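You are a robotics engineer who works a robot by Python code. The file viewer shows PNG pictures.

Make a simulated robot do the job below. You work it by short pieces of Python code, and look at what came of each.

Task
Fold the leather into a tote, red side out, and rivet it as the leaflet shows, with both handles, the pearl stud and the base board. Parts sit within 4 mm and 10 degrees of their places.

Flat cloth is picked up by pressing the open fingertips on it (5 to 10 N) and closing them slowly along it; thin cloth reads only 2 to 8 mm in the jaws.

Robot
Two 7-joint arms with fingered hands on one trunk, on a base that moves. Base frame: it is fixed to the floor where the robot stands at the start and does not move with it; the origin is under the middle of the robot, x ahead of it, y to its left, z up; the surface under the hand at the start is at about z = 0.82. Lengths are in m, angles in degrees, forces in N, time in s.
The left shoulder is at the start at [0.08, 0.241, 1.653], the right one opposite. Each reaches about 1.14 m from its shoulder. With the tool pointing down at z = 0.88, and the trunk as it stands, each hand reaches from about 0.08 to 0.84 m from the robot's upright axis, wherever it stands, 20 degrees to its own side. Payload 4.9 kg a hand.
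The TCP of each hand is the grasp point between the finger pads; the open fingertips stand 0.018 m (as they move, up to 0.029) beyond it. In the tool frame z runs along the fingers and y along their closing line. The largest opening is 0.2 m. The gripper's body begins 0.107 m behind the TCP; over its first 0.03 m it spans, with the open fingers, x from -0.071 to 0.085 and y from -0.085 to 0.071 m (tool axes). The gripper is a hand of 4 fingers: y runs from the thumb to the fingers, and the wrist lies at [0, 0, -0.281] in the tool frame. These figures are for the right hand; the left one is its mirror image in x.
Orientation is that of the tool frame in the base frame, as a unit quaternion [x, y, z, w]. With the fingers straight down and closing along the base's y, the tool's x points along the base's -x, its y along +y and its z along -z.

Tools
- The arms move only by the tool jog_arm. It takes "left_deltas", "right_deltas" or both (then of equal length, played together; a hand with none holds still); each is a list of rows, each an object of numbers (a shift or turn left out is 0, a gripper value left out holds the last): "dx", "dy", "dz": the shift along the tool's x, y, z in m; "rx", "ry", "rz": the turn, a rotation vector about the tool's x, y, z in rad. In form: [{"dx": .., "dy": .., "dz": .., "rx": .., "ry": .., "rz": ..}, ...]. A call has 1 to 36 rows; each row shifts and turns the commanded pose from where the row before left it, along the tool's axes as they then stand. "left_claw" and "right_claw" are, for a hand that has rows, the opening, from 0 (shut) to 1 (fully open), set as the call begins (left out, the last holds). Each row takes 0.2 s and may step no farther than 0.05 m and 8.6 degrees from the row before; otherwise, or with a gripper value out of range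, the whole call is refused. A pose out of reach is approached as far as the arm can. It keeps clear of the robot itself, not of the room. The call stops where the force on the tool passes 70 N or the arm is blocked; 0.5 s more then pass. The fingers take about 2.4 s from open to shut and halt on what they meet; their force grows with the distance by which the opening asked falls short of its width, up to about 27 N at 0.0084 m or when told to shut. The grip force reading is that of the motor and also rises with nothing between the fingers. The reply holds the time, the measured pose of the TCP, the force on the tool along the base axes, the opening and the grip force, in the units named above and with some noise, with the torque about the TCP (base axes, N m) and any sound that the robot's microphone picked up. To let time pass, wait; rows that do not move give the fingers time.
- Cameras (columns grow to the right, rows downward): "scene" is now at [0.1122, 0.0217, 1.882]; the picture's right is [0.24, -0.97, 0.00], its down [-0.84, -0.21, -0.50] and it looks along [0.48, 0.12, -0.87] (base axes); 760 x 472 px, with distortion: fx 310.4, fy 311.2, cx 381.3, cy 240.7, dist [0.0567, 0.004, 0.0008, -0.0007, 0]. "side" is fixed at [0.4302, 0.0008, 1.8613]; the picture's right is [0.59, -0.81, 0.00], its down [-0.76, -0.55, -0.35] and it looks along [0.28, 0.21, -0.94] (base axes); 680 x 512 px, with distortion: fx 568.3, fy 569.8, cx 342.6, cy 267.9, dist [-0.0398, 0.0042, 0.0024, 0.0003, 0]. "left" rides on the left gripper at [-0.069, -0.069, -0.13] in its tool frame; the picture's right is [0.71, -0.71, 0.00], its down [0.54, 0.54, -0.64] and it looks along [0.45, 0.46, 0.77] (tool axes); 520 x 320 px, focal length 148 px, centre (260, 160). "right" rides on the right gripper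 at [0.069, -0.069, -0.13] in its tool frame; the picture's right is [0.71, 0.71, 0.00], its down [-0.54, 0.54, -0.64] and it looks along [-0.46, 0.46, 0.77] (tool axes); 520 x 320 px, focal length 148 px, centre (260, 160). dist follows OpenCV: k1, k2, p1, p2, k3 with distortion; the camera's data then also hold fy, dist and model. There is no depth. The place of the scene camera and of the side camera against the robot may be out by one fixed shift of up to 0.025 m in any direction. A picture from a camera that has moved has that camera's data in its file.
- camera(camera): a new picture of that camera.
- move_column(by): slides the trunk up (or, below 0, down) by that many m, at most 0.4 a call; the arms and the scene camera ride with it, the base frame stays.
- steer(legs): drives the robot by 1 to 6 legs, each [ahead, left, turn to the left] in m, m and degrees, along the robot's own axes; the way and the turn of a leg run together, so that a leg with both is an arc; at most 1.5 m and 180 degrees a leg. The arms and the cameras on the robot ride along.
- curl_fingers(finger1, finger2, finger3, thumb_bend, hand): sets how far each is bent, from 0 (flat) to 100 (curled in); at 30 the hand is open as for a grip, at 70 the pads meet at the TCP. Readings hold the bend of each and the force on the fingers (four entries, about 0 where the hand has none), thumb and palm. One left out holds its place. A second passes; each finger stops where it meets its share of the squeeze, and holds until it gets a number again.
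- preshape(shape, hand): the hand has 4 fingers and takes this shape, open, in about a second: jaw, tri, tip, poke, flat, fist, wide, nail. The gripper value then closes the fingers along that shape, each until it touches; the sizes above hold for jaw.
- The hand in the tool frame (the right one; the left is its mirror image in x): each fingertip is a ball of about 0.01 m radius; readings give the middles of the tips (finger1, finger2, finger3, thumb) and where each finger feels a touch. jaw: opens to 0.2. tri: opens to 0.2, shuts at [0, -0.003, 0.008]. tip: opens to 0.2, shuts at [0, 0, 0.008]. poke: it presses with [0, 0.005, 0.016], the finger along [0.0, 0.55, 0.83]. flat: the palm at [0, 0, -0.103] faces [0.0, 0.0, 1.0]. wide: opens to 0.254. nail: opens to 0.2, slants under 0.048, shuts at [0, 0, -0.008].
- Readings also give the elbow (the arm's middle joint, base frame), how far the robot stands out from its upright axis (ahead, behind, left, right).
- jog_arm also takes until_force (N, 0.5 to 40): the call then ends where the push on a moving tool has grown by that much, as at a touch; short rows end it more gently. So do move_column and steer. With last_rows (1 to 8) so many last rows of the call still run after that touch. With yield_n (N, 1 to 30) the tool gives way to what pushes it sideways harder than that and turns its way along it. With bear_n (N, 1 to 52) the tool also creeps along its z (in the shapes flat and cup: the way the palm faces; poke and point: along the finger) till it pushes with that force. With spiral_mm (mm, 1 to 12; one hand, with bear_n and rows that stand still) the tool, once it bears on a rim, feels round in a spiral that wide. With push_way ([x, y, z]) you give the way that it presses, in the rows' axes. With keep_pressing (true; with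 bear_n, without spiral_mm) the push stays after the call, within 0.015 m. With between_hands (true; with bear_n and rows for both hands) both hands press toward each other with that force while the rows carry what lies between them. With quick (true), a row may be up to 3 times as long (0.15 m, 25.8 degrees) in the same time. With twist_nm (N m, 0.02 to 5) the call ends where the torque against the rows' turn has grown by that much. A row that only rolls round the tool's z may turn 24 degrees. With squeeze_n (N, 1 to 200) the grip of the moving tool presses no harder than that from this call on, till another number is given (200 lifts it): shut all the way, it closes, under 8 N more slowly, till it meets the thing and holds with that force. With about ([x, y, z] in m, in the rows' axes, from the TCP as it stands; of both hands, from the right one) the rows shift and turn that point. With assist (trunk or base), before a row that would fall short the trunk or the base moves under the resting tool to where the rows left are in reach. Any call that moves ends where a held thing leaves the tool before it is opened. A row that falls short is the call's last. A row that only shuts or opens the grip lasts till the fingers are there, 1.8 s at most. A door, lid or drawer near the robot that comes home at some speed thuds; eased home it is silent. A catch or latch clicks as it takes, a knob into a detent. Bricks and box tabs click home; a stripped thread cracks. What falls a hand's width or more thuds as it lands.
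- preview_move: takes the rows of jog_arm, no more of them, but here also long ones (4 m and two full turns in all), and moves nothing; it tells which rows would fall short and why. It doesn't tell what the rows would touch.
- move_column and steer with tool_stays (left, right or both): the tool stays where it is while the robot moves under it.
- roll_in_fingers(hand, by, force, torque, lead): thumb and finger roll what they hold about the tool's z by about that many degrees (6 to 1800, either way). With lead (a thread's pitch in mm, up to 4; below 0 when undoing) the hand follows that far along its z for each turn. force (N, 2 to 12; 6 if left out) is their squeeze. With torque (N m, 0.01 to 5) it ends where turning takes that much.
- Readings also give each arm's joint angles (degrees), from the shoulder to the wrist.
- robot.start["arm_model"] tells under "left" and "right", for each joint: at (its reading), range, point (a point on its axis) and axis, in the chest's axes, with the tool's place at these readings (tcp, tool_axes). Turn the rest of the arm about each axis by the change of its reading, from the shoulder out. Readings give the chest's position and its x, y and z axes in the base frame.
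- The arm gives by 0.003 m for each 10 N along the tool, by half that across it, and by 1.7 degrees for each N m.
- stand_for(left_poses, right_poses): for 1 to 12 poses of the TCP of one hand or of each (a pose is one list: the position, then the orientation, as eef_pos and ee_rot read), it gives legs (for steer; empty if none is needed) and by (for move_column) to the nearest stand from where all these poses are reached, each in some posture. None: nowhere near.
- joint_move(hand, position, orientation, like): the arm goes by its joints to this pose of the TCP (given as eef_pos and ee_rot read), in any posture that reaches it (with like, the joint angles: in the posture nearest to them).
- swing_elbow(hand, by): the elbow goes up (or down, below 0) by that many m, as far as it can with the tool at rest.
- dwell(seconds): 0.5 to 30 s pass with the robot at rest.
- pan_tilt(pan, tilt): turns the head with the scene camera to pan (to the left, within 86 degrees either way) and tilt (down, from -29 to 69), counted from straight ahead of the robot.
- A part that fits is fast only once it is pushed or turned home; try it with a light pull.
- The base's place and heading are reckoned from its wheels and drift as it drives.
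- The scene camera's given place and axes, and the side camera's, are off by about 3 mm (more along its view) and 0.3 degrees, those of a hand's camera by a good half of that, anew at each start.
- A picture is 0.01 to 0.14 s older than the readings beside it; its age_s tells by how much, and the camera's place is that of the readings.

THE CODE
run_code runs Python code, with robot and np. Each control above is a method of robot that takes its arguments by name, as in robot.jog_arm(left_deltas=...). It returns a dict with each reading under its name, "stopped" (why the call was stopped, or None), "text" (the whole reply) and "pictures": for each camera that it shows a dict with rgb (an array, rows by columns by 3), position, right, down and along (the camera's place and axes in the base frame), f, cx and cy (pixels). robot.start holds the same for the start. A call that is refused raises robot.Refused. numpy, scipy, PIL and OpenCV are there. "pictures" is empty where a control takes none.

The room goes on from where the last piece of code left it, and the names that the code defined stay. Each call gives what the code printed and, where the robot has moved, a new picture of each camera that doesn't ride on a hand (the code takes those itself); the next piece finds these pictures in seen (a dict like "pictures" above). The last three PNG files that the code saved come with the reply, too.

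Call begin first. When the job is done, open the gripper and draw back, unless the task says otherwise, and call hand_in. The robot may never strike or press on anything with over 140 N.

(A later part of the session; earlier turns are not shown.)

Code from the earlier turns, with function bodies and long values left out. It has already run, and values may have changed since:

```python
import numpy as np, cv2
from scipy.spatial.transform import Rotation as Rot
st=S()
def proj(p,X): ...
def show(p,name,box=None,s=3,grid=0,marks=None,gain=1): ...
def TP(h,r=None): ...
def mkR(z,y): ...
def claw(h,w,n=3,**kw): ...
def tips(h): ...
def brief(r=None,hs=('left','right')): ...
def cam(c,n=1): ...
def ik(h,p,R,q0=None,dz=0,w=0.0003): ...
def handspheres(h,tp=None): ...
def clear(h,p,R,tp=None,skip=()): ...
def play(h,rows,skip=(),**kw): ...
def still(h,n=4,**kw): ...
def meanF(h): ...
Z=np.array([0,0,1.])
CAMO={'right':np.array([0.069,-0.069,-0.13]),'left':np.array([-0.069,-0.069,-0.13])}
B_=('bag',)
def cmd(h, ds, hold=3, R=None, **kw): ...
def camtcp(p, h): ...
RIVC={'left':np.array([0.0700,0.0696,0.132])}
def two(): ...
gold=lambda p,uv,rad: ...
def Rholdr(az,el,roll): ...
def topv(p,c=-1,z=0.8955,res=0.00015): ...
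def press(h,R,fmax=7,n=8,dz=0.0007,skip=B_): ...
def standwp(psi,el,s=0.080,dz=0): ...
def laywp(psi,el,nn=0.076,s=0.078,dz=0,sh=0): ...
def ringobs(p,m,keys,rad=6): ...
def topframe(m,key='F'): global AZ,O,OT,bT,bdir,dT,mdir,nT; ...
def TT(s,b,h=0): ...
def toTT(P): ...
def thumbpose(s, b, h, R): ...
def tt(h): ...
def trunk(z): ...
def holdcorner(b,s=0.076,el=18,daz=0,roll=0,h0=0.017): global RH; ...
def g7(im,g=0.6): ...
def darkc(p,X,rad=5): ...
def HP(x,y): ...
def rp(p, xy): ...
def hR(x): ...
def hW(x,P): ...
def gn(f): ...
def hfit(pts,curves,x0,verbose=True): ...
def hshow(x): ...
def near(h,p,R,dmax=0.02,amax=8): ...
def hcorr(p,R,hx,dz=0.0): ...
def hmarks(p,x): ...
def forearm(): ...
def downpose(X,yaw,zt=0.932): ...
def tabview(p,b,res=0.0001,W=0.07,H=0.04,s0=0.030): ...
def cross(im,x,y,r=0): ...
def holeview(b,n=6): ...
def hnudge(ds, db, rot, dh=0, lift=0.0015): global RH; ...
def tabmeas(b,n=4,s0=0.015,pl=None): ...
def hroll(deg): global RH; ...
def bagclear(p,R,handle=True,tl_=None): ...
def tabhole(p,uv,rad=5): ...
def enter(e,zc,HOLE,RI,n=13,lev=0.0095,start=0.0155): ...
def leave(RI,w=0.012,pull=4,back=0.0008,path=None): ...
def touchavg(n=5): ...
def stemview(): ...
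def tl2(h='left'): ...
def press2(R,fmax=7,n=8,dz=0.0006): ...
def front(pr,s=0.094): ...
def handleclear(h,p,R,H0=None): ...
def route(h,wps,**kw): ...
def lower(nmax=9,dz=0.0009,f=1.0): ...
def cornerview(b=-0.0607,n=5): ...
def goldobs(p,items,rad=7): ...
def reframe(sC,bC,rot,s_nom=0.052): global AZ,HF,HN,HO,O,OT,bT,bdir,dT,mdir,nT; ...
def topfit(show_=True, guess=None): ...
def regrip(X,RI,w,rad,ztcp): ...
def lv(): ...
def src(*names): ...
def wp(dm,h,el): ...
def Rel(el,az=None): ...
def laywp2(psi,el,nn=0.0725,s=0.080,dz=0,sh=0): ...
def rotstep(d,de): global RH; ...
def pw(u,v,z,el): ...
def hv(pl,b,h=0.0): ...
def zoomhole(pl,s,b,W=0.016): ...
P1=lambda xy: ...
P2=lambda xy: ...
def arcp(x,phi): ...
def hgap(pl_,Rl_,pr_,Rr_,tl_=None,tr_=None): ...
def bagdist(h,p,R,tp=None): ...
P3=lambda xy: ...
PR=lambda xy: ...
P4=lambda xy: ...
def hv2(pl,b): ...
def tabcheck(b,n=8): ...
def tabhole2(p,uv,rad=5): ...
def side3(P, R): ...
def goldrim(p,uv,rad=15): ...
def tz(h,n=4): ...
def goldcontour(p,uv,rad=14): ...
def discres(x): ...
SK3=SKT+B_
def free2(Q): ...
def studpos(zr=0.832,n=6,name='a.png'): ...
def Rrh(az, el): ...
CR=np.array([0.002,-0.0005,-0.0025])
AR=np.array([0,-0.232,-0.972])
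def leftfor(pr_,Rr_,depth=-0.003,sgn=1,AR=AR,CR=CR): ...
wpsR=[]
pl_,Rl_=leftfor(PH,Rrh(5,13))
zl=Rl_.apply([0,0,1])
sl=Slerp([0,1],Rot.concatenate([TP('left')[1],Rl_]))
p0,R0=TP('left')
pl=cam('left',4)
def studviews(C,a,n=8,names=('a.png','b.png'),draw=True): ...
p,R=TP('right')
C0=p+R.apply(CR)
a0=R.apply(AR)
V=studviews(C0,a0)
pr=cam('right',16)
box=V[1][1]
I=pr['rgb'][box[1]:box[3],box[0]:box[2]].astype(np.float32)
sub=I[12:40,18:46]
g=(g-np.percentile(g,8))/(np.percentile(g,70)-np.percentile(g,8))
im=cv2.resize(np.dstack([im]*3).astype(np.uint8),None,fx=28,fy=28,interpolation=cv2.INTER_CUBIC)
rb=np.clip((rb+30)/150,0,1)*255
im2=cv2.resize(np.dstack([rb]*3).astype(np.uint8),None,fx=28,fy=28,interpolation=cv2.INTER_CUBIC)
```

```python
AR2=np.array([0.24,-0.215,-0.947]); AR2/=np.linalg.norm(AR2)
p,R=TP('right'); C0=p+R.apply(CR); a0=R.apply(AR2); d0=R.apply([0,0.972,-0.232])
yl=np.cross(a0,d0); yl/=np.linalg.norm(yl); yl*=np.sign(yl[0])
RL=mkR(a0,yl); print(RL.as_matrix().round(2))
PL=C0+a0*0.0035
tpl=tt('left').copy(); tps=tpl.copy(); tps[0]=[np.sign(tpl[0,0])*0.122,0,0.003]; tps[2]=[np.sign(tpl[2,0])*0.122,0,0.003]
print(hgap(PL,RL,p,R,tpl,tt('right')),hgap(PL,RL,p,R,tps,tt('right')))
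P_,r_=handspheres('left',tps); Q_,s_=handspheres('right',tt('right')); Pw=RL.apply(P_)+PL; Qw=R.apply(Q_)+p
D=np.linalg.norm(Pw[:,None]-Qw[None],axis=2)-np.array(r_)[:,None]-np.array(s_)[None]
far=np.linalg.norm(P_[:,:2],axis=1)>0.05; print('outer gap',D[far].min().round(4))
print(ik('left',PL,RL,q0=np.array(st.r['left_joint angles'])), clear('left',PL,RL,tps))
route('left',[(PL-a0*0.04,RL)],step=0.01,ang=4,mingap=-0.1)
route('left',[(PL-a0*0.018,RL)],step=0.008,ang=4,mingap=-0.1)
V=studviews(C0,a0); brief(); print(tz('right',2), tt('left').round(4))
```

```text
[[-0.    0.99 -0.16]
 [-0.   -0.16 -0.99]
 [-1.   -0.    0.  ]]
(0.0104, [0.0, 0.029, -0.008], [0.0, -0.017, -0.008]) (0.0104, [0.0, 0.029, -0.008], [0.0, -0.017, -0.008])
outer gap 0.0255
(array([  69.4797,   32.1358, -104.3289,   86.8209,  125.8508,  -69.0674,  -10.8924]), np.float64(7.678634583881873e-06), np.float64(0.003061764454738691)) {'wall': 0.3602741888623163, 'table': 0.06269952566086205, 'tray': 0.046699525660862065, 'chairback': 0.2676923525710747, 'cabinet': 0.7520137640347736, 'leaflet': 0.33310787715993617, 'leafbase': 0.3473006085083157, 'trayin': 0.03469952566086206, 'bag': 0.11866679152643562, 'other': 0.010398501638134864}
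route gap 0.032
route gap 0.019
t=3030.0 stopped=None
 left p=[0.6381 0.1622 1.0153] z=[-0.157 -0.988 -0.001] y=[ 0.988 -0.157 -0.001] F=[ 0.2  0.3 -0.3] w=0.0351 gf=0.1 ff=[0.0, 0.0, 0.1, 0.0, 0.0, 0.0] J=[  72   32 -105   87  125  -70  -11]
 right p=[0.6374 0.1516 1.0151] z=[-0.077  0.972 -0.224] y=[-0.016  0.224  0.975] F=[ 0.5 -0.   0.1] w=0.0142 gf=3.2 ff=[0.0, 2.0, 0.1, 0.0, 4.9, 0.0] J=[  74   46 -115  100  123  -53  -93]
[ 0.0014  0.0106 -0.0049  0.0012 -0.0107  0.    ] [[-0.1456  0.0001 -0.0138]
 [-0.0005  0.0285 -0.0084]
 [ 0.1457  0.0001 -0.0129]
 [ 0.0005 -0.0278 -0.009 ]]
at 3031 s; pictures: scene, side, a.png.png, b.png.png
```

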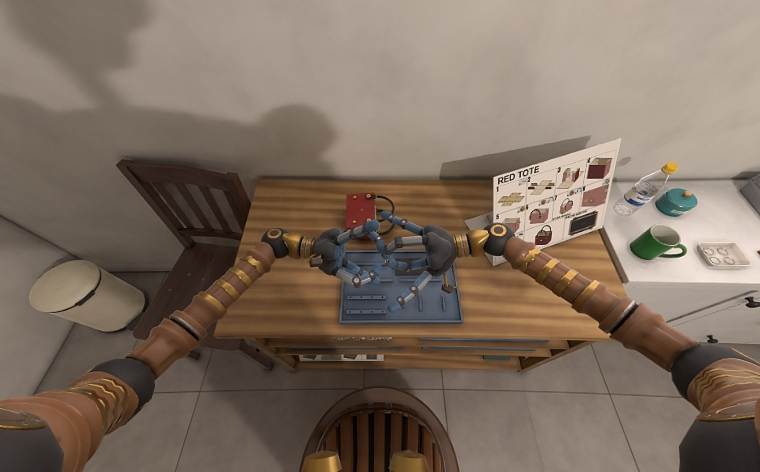

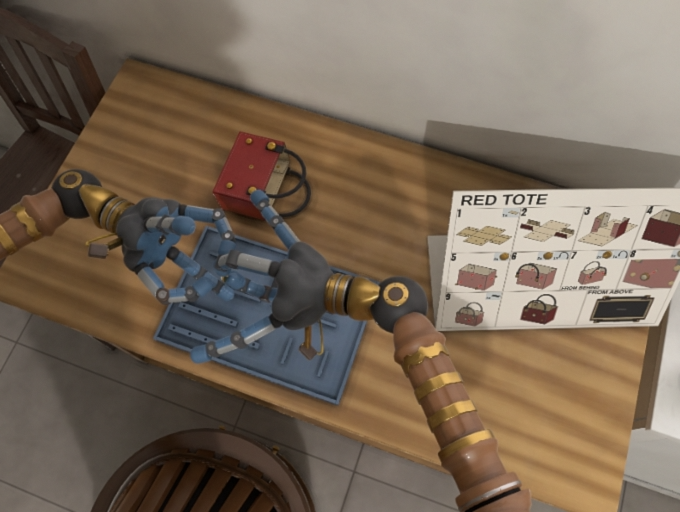

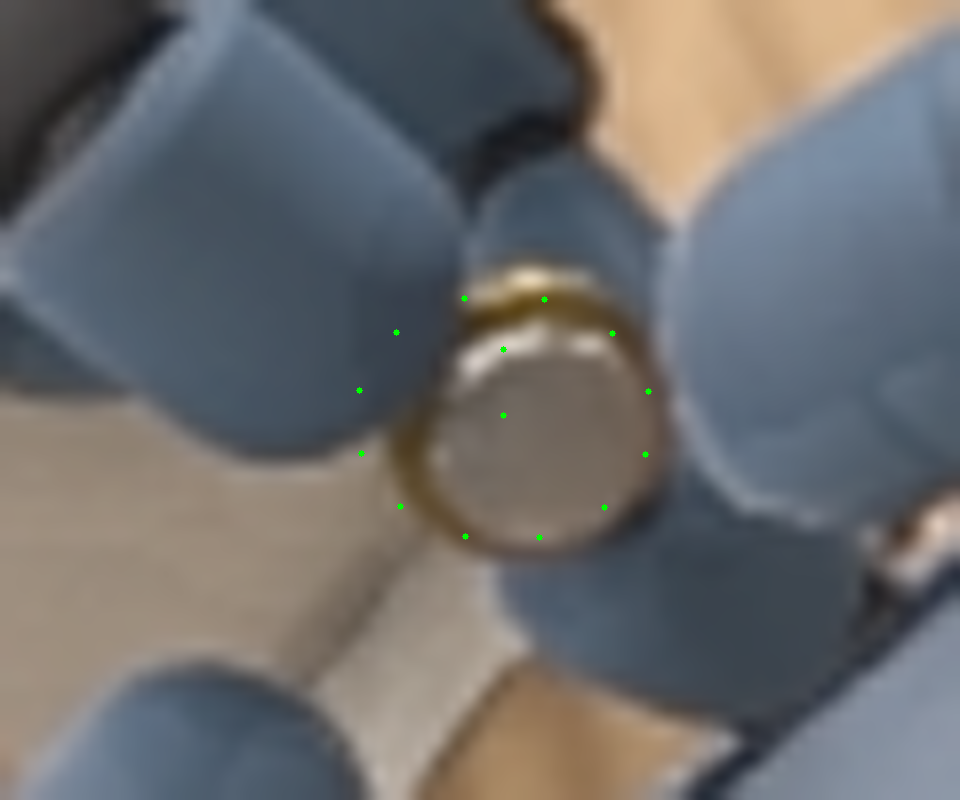

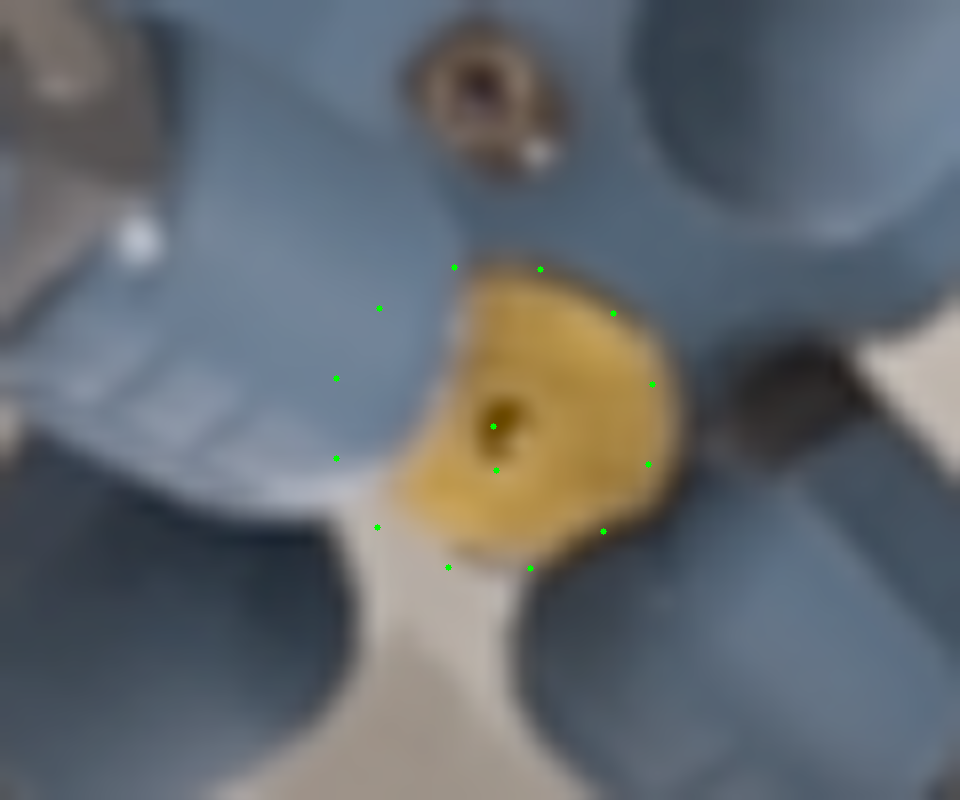

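```python
def relstud(n=6,CR_=np.array([0.002,-0.0007,-0.0025])):
    v=[]
    for i in range(n):
        still('left',1,skip=B_+('other',)); pl,Rl=TP('left'); p,R=TP('right'); v.append(Rl.inv().apply(p+R.apply(CR_)-pl))
    v=np.array(v); print('stud in left',v.mean(0).round(4),'sd',v.std(0).round(4)); return v.mean(0)
def lview(Cl,n=8,name='a.png'):
    p=cam('left',n); _,R=camtcp(p,'left'); o=p['position']-R.apply(CAMO['left'])
    th=np.linspace(0,2*np.pi,17)[:-1]; M=o+R.apply(np.vstack([Cl+0.011*np.c_[np.cos(th),np.sin(th),0*th],Cl]))
    box=(230,125,290,175) if Cl[2]<0.008 else (230,115,290,165)
    im=cv2.resize(g7(p['rgb'],0.75)[box[1]:box[3],box[0]:box[2]],None,fx=16,fy=16,interpolation=cv2.INTER_CUBIC)
    for q in proj(p,M): cv2.circle(im,(int((q[0]-box[0]+0.5)*16),int((q[1]-box[1]+0.5)*16)),3,(0,255,0),-1)
    show(im,name,s=1); return p
Cl=relstud(); pl=lview(Cl); print(RIVC,CAMO['left'])
```

```text
stud in left [ 0.0003 -0.0005  0.0137] sd [0. 0. 0.]
{'left': array([0.07  , 0.0696, 0.132 ])} [-0.069 -0.069 -0.13 ]
at 3032 s; pictures: scene, side, a.png.png
```

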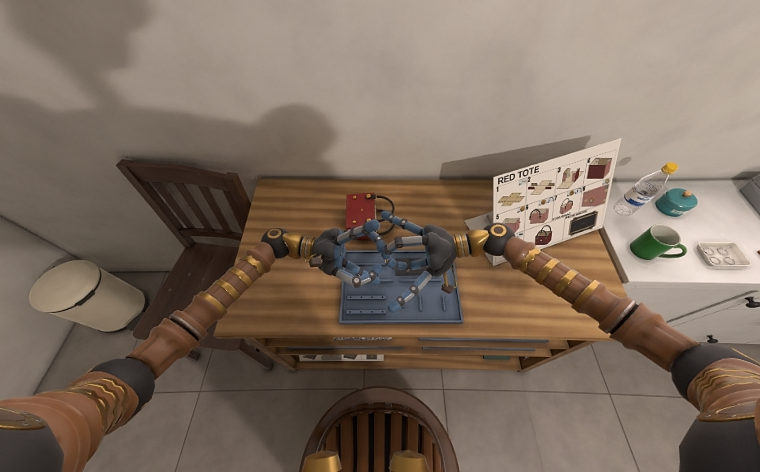

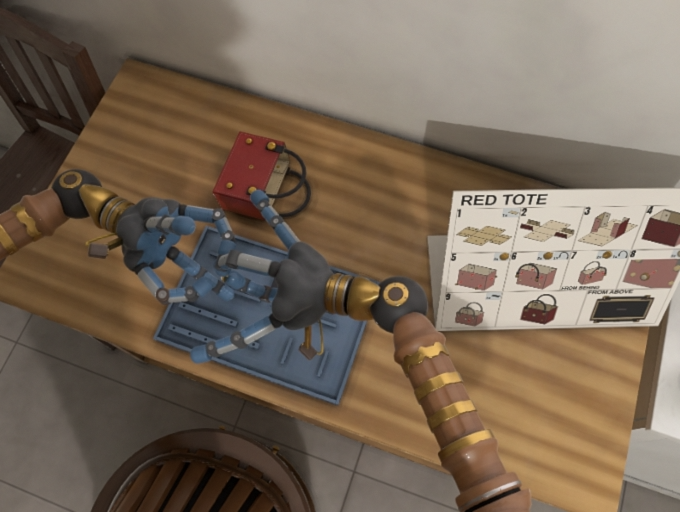

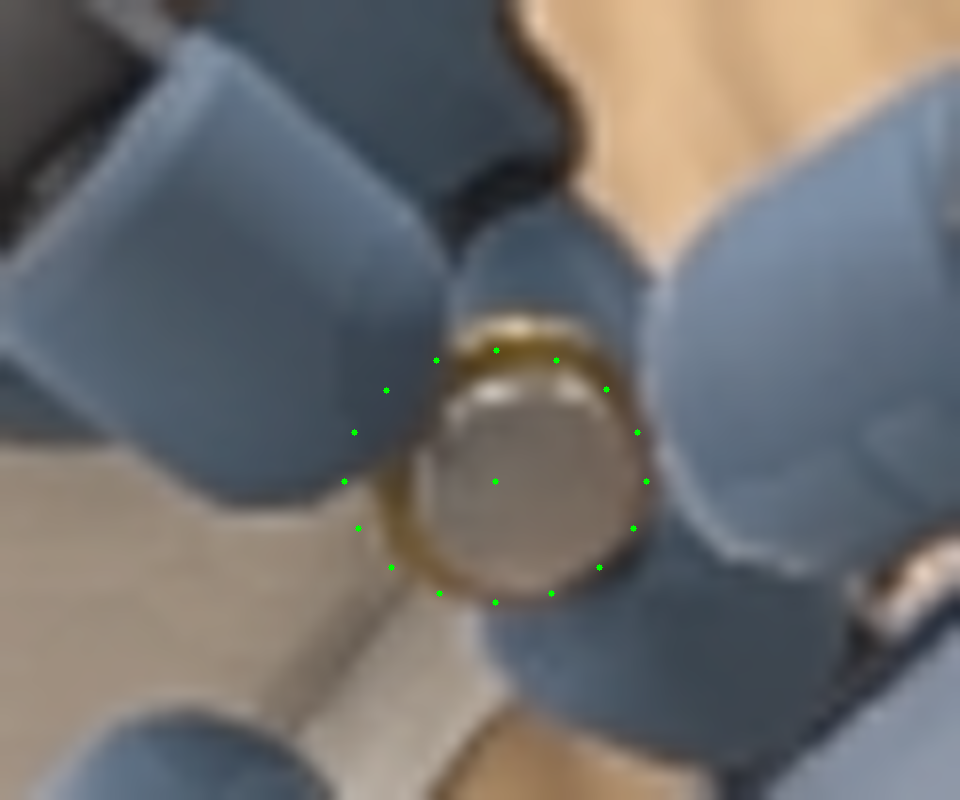

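```python
def setaxis(AR_):
    global C0,a0,RL
    AR_=np.array(AR_,float); AR_/=np.linalg.norm(AR_)
    p,R=TP('right'); C0=p+R.apply([0.002,-0.0007,-0.0025]); a0=R.apply(AR_); d0=R.apply([0,-AR_[2],AR_[1]])
    yl=np.cross(a0,d0); yl/=np.linalg.norm(yl); yl*=np.sign(yl[0]); RL=mkR(a0,yl)
setaxis([0,-0.232,-0.972])
route('left',[(C0-a0*0.012,RL)],step=0.008,ang=4,mingap=-0.1)
Cl=relstud(1); pl=lview(Cl,n=12); print(tz('right',2))
```

```text
route gap 0.018
stud in left [-0.0001  0.0008  0.0129] sd [0. 0. 0.]
[ 0.0022  0.01   -0.005   0.0017 -0.0106  0.0001]
at 3035 s; pictures: scene, side, a.png.png
```

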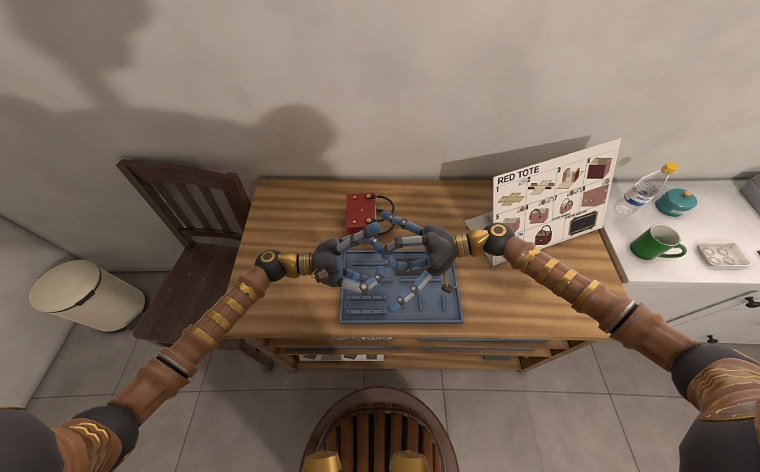

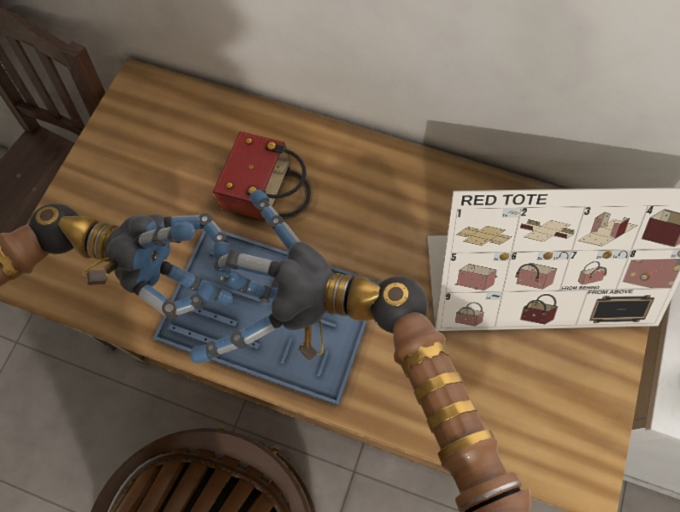

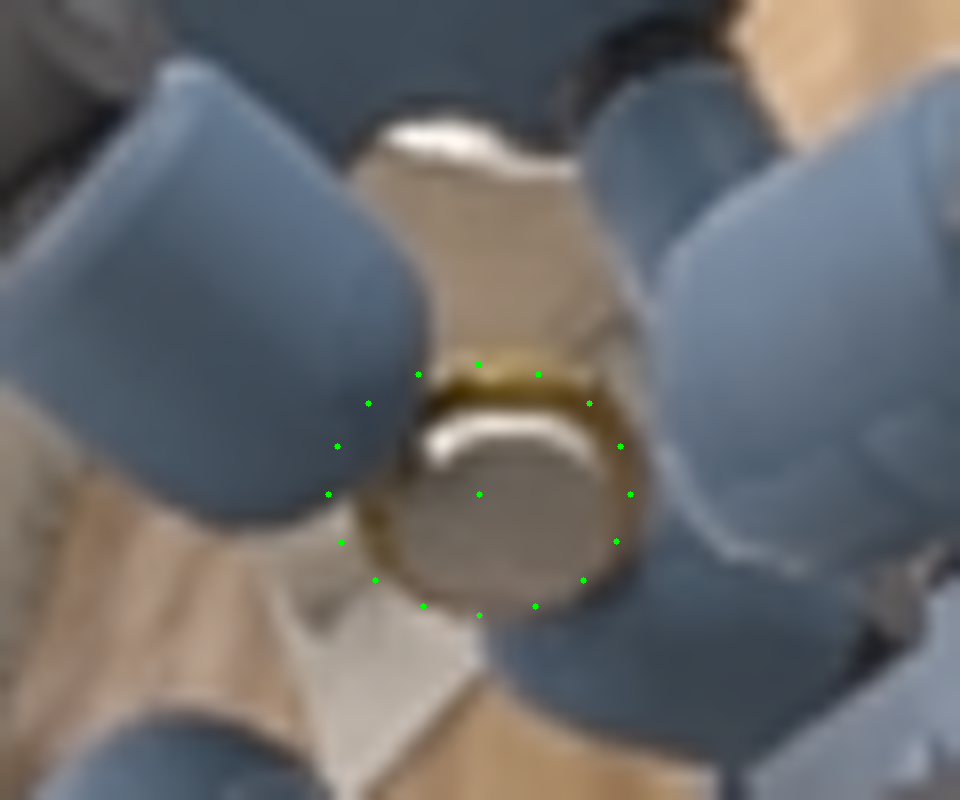

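```python
SO=B_+('other',)
xl=RL.apply([1,0,0])
for d in (0.006,0.005,0.003,0.0026):
    cmd('left',[a0*d+xl*0.0001],R=RL,hold=3,skip=SO); print(st.r['left_finger forces'],st.r['right_finger forces'],meanF('left').round(1))
    if max(st.r['left_finger forces'])>0.6: break
Cl=relstud(1); pl=lview(Cl,n=10); print(tz('right',2))
pr=cam('right',8); show(pr,'b.png',(215,110,305,190),10)
```

```text
[0.1, 0.1, 0.0, 0.0, 0.0, 0.0] [0.1, 2.2, 0.0, 0.1, 4.8, 0.0] [-0.2 -0.3 -0.3]
[0.0, 0.1, 0.0, 0.1, 0.0, 0.0] [0.1, 2.1, 0.1, 0.0, 4.9, 0.0] [ 0.2 -0.2 -0.5]
[0.0, 0.0, 0.0, 0.0, 0.0, 0.0] [0.1, 2.2, 0.0, 0.1, 4.9, 0.1] [ 0.4  0.4 -0. ]
[0.0, 0.0, 0.0, 0.1, 0.0, 0.0] [0.1, 2.2, 0.0, 0.0, 5.0, 0.0] [-0.3  0.  -0.3]
stud in left [ 0.0001  0.0016 -0.003 ] sd [0. 0. 0.]
[ 0.0014  0.0104 -0.0052  0.0021 -0.011  -0.0003]
at 3039 s; pictures: scene, side, a.png.png, b.png.png
```

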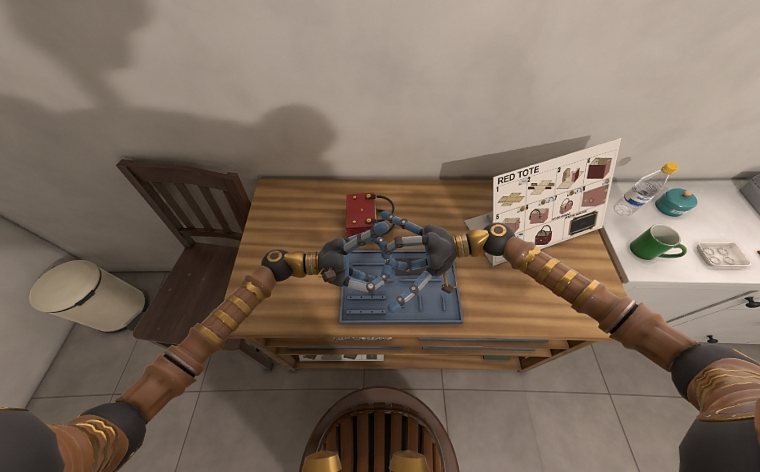

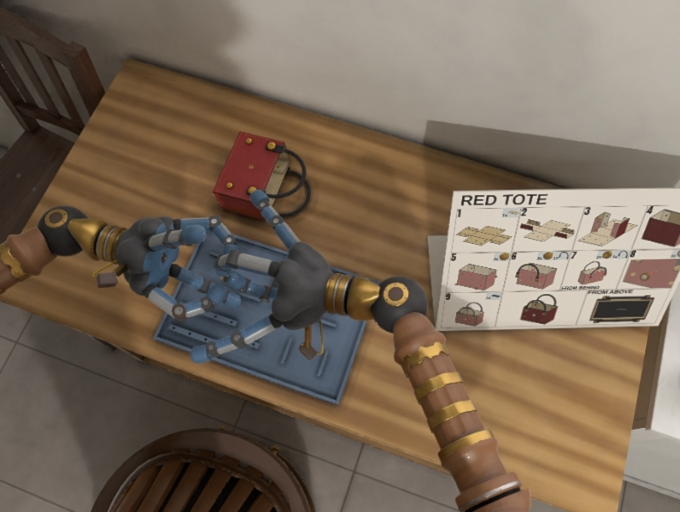

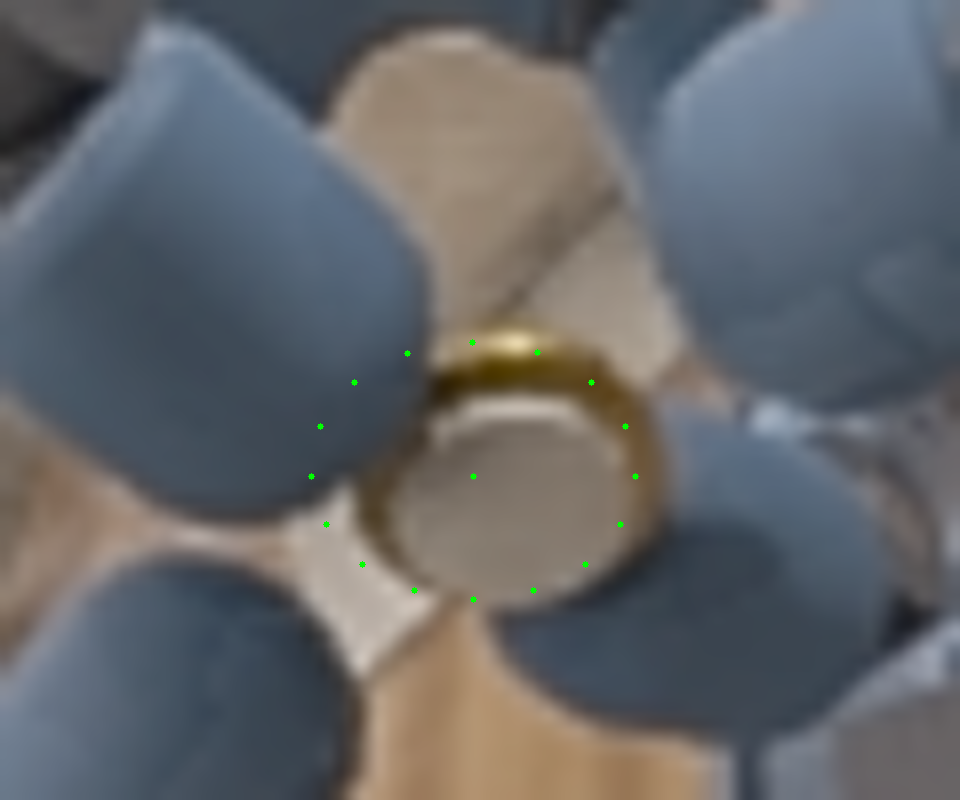

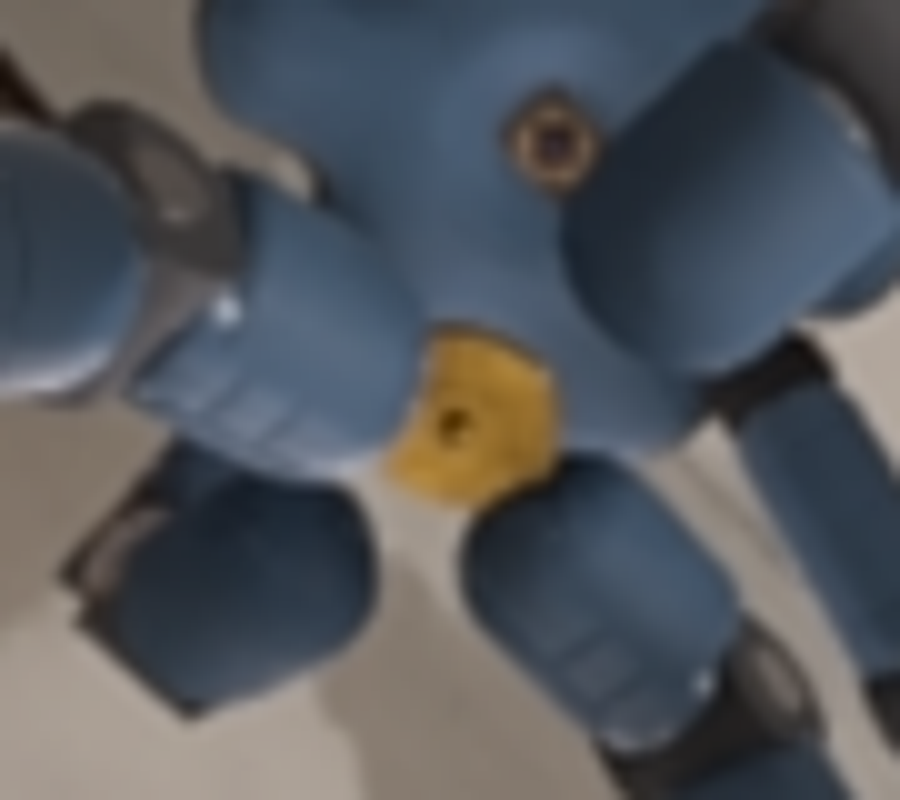

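```python
def overtips(p,box,name,s=11):
    im=cv2.resize(g7(p['rgb'],0.75)[box[1]:box[3],box[0]:box[2]],None,fx=s,fy=s,interpolation=cv2.INTER_CUBIC)
    f=lambda q:(int((q[0]-box[0]+0.5)*s),int((q[1]-box[1]+0.5)*s))
    for hh,col in (('left',(0,255,0)),('right',(255,255,0))):
        T=tips(hh)
        for k in (1,3):
            q=proj(p,T[k])[0]; d=np.linalg.norm(T[k]-p['position']); cv2.circle(im,f(q),int(0.01/d*p['f']*s),col,1); cv2.circle(im,f(q),3,col,-1)
    pl,Rl=TP('left')
    for z in (-0.003,):
        a=proj(p,pl+Rl.apply([0,-0.02,z]))[0]; b=proj(p,pl+Rl.apply([0,0.02,z]))[0]; cv2.line(im,f(a),f(b),(0,255,0),1); cv2.circle(im,f(proj(p,pl+Rl.apply([0,0,z]))[0]),4,(0,255,0),-1)
    pp,R=TP('right'); cv2.circle(im,f(proj(p,pp+R.apply([0.002,-0.0007,-0.0025]))[0]),4,(255,0,0),-1)
    show(im,name,s=1)
overtips(pl,(212,110,308,195),'a.png'); overtips(pr,(212,110,308,195),'b.png')
```

```text
at 3039 s; pictures: a.png.png, b.png.png
```

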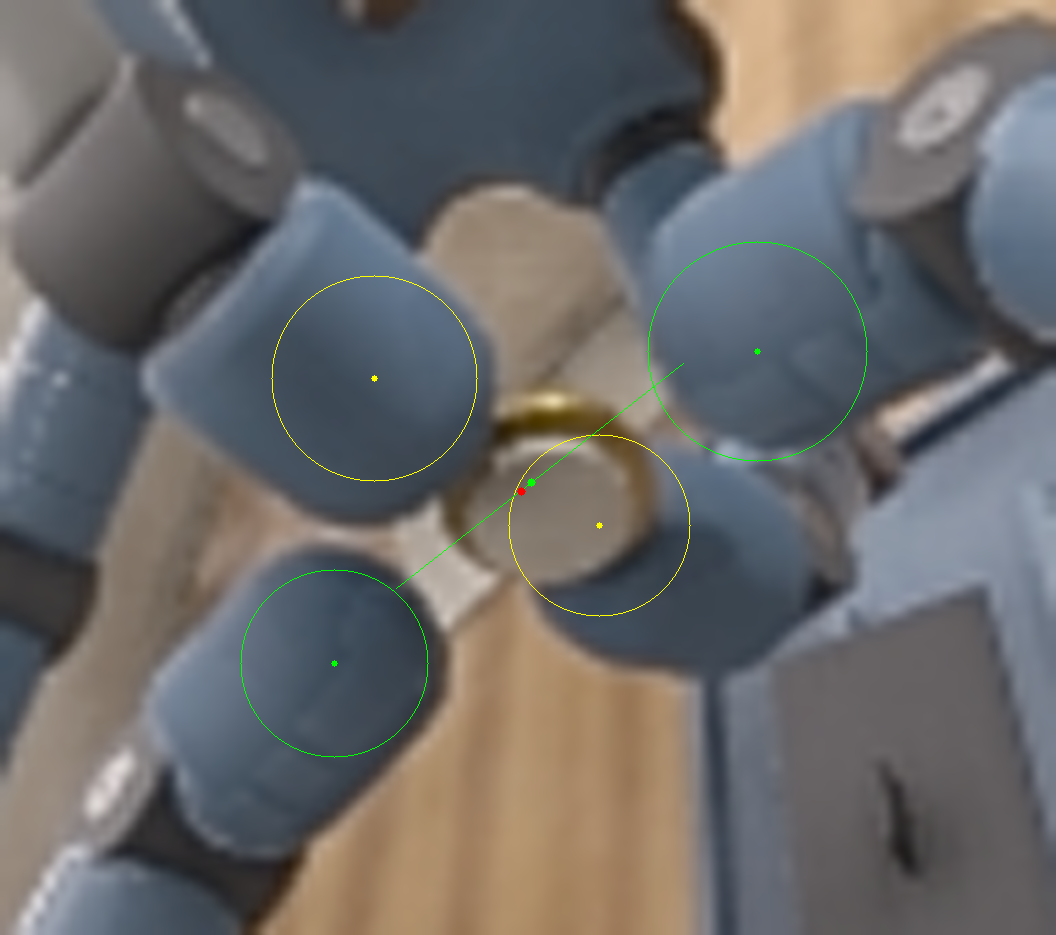

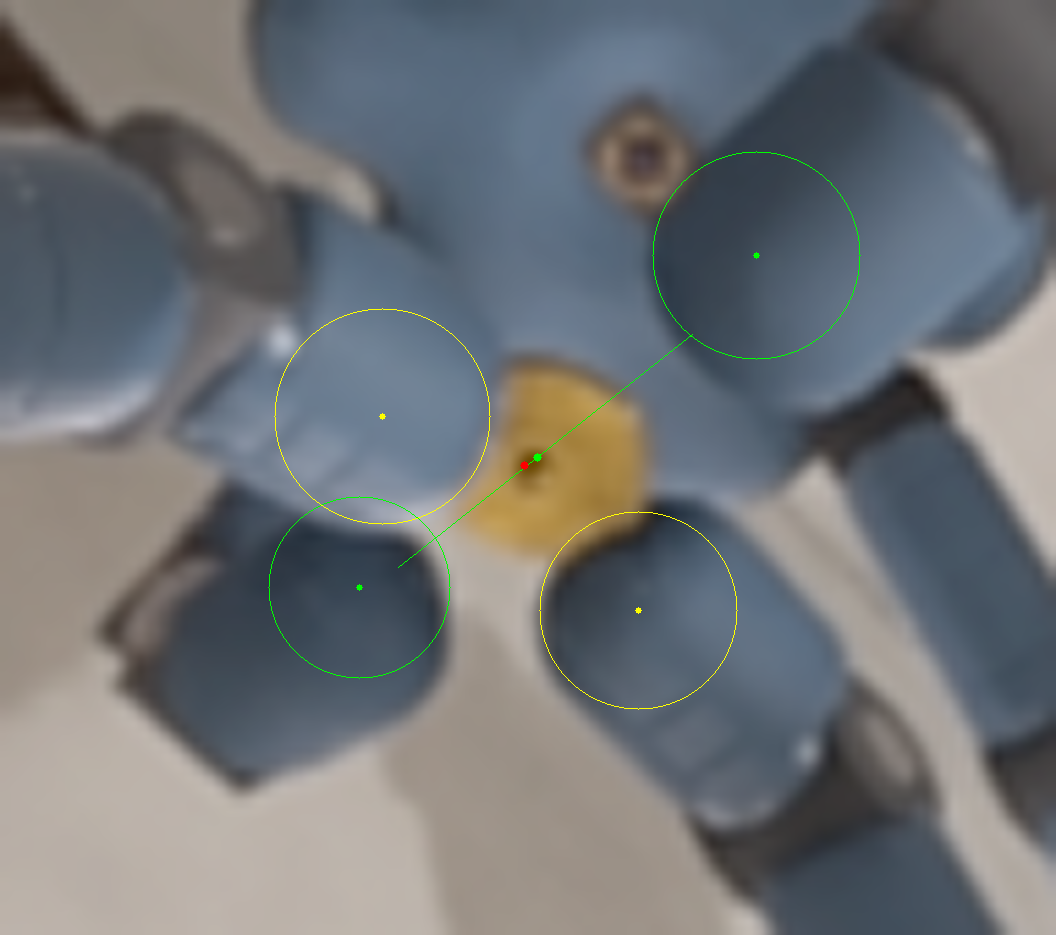

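```python
cmd('left',[xl*0.0007+a0*0.0003],R=RL,hold=3,skip=SO); Cl=relstud(1)
def both():
    for hh in ('left','right'):
        T=st.r.get(hh+'_touch'); print('  ',hh,'w',st.r[hh+'_gripper_width'],st.r[hh+'_finger forces'],T[1] if T else None,T[3] if T else None,meanF(hh).round(1))
claw('left',0.027,n=3,squeeze_n=3,skip=SO); both()
claw('left',0.0,n=6,squeeze_n=3,skip=SO); both()
still('left',4,skip=SO); both(); print(tt('left').round(4))
pl=cam('left',8); pr=cam('right',8)
overtips(pl,(212,110,308,195),'a.png'); overtips(pr,(212,110,308,195),'b.png')
```

```text
stud in left [-0.0002  0.001  -0.0042] sd [0. 0. 0.]
   left w 0.0262 [0.0, 0.1, 0.0, 0.1, 0.0, 0.0] None None [-0.  -0.1  0.2]
   right w 0.0142 [0.0, 2.2, 0.1, 0.0, 5.0, 0.0] [0.0014, 0.0098, -0.0054] [0.0018, -0.0111, 0.0002] [-0.1  0.1 -0.2]
   left w 0.0168 [0.1, 2.1, 0.0, 0.1, 3.2, 0.0] [0.0007, 0.0104, -0.0065] [0.0002, -0.0104, -0.0044] [-0.8  0.1  0.1]
   right w 0.0142 [0.1, 2.4, 0.0, 0.1, 6.0, 0.0] [0.0017, 0.0099, -0.0051] [0.0008, -0.0111, -0.0002] [ 1.  -0.1 -0.3]
   left w 0.0168 [0.0, 2.1, 0.0, 0.0, 3.3, 0.0] [0.0, 0.0102, -0.0065] [-0.0005, -0.011, -0.0036] [-1.   0.3 -0.2]
   right w 0.0142 [0.0, 2.5, 0.0, 0.0, 5.9, 0.0] [0.0016, 0.01, -0.0051] [0.0006, -0.0105, 0.0001] [ 1.2 -0.3  0. ]
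[[-0.1316  0.0004 -0.0036]
 [ 0.0006  0.0173 -0.0078]
 [ 0.1321  0.0002 -0.0032]
 [ 0.0006 -0.019  -0.0075]]
at 3046 s; pictures: scene, side, a.png.png, b.png.png
```

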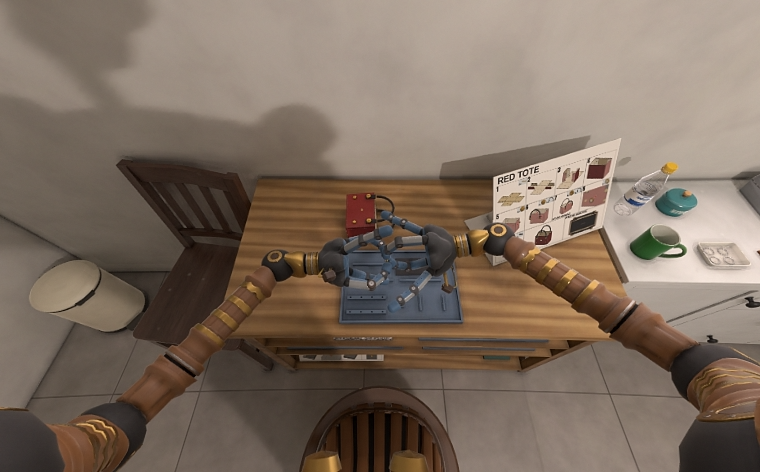

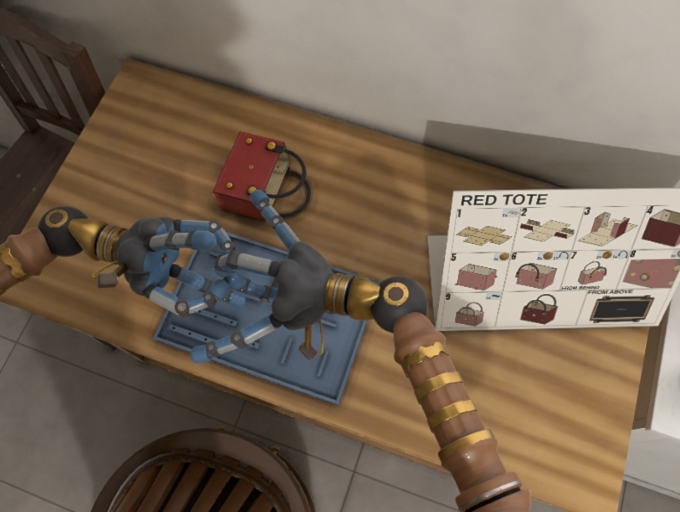

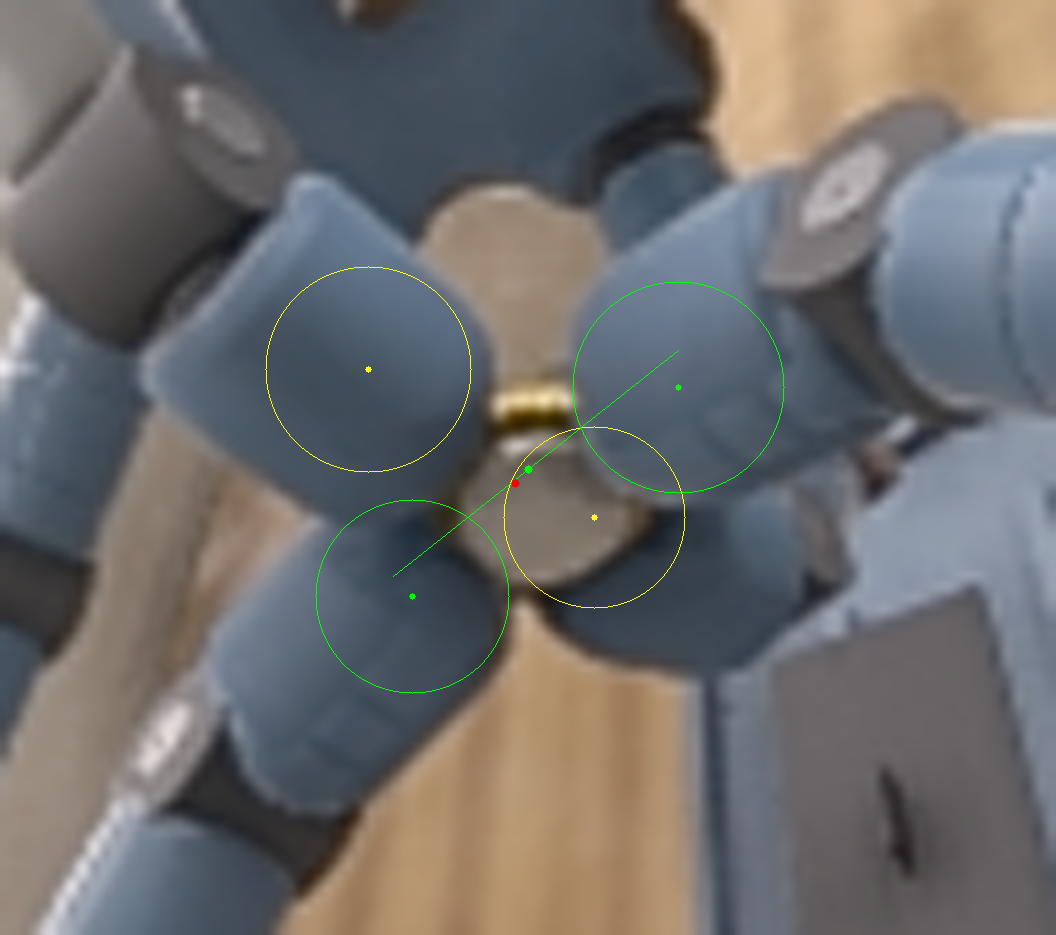

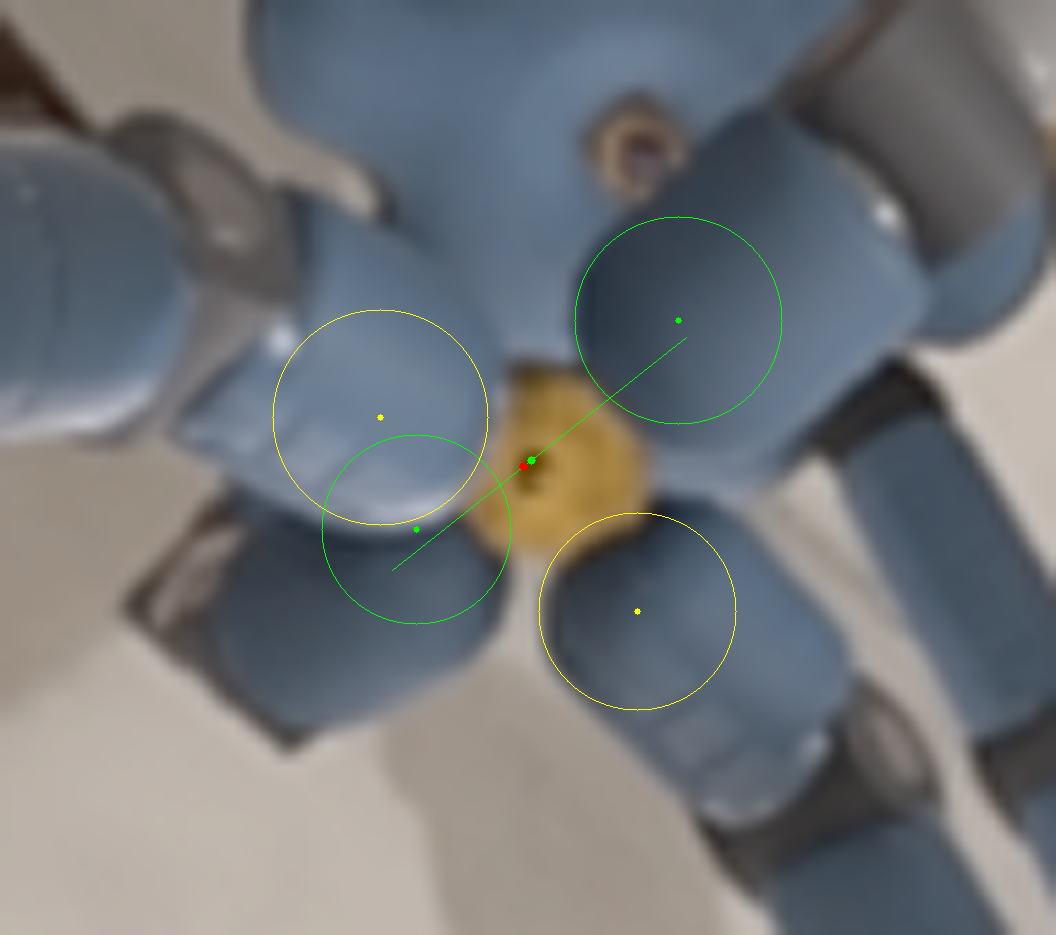

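```python
print(tz('left',4) if False else '')
def tzz(hh,n=4):
    v=[]
    for i in range(n):
        still('left',1,skip=SO); T=st.r[hh+'_touch']; v.append(np.r_[T[1],T[3]])
    return np.mean(v,0).round(4)
t0=tzz('left',6); print(t0)
claw('left',0.028,n=4,skip=SO); both(); print(tzz('right',3))
ang=np.arctan2(t0[2]-t0[5],t0[1]-t0[4]); print(np.degrees(ang))
dep=(t0[2]+t0[5])/2
play('left',[dict(dz=float(dep+0.003),dy=-0.0004),dict(rx=float(ang)*0.5),dict(rx=float(ang)*0.5),dict(dx=0),dict(dx=0),dict(dx=0)],skip=SO)
RL=RL*Rot.from_rotvec([ang,0,0]); a0=RL.apply([0,0,1])
Cl=relstud(1); pl=lview(Cl,n=8); both()
```

```text
[ 0.      0.0097 -0.0069 -0.     -0.0108 -0.0038]
   left w 0.0287 [0.0, 0.1, 0.1, 0.1, 0.0, 0.0] None None [-0.2  0.   0. ]
   right w 0.0142 [0.0, 2.1, 0.0, 0.0, 5.1, 0.0] [0.0006, 0.0105, -0.0053] [0.0014, -0.0116, -0.0002] [ 0.2 -0.1 -0.1]
[ 0.0009  0.0098 -0.0053  0.001  -0.0106  0.0001]
-8.599088710777478
stud in left [ 0.0001  0.0009 -0.0018] sd [0. 0. 0.]
   left w 0.0286 [0.1, 0.1, 0.0, 0.1, 0.1, 0.0] None None [ 0.2 -0.6  0. ]
   right w 0.0142 [0.0, 2.2, 0.0, 0.0, 5.1, 0.0] [0.0025, 0.0102, -0.0054] [0.0021, -0.0114, 0.0004] [-0.3  0.6 -0.5]
at 3052 s; pictures: scene, side, a.png.png
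```

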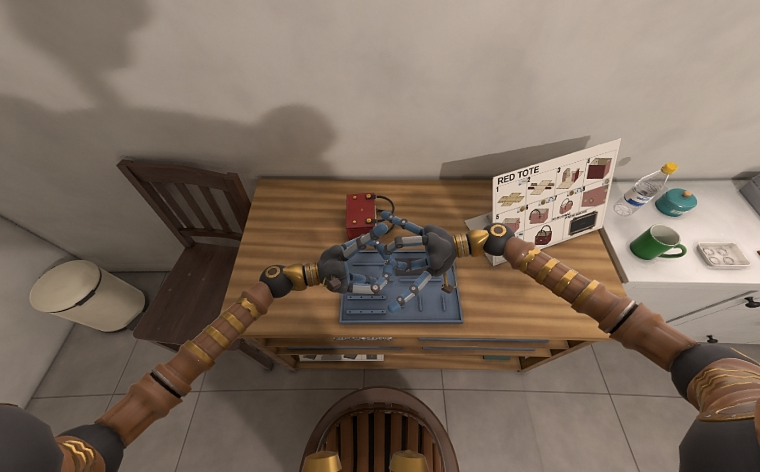

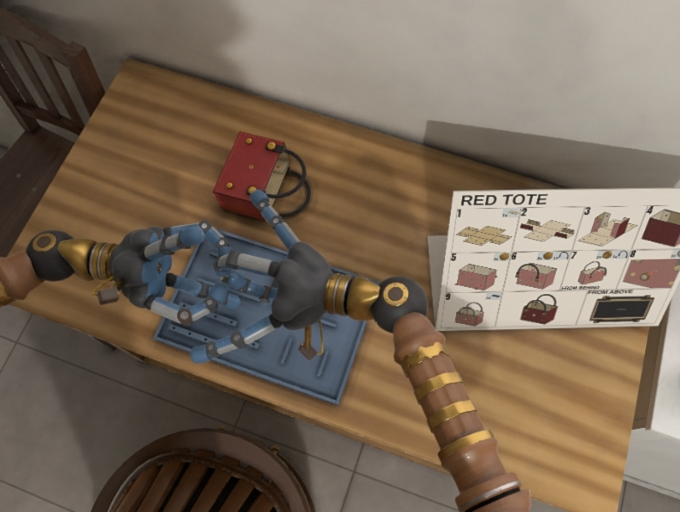

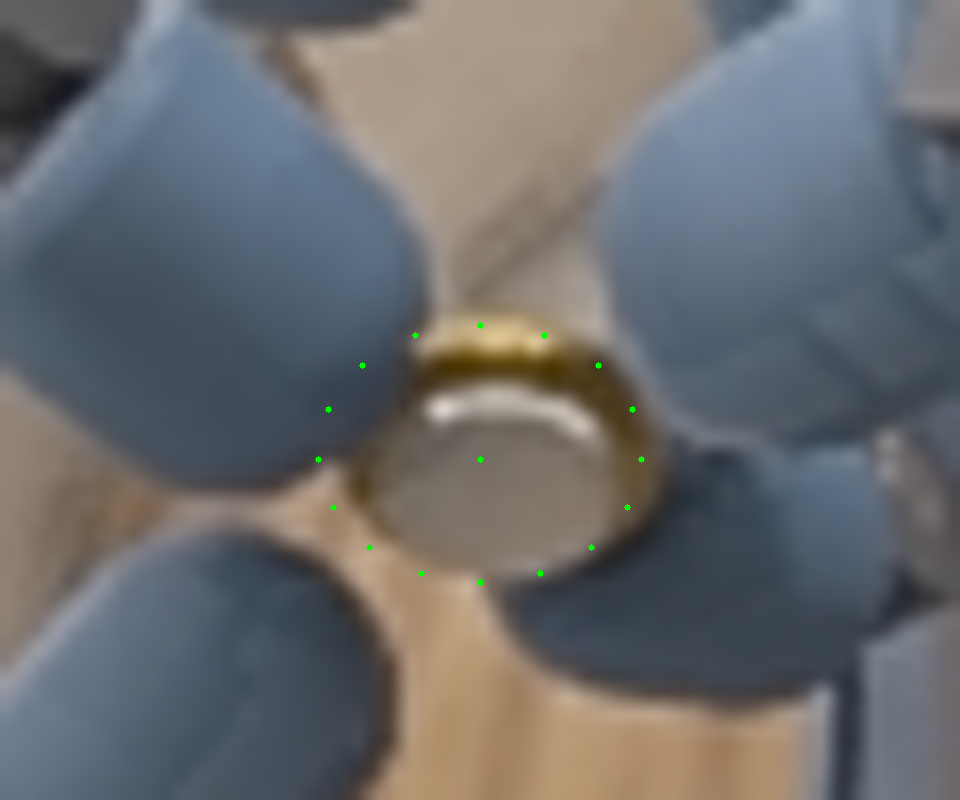

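```python
claw('left',0.0,n=7,squeeze_n=3,skip=SO); both()
print(tzz('left',5)); both(); print(tzz('right',3)); print(tt('left').round(4))
```

```text
left w 0.0146 [0.0, 3.8, 0.0, 0.0, 3.4, 0.0] [0.0003, 0.0109, 0.0001] [-0.0006, -0.0103, -0.0037] [0.1 1.  0.3]
   right w 0.0143 [0.1, 2.7, 0.0, 0.1, 6.5, 0.1] [0.0016, 0.0092, -0.0052] [0.0024, -0.0113, -0.0007] [ 0.1 -0.9 -0.2]
[ 0.0001  0.0112  0.0001  0.0004 -0.0103 -0.0036]
   left w 0.0135 [0.0, 4.3, 0.0, 0.0, 3.6, 0.0] [0.0005, 0.0109, 0.0009] [0.0005, -0.0109, -0.0031] [0.  1.7 0.4]
   right w 0.0154 [0.0, 3.5, 0.0, 0.1, 5.5, 0.0] [0.0012, 0.009, -0.0063] [0.0021, -0.0114, -0.0014] [ 0.1 -2.1 -0.6]
[ 0.0012  0.0087 -0.0058  0.0019 -0.0108 -0.0003]
[[-0.1326 -0.0009 -0.0019]
 [ 0.0005  0.0168 -0.0076]
 [ 0.1321 -0.0003 -0.0017]
 [-0.0002 -0.0169 -0.0069]]
at 3058 s; pictures: scene, side
```

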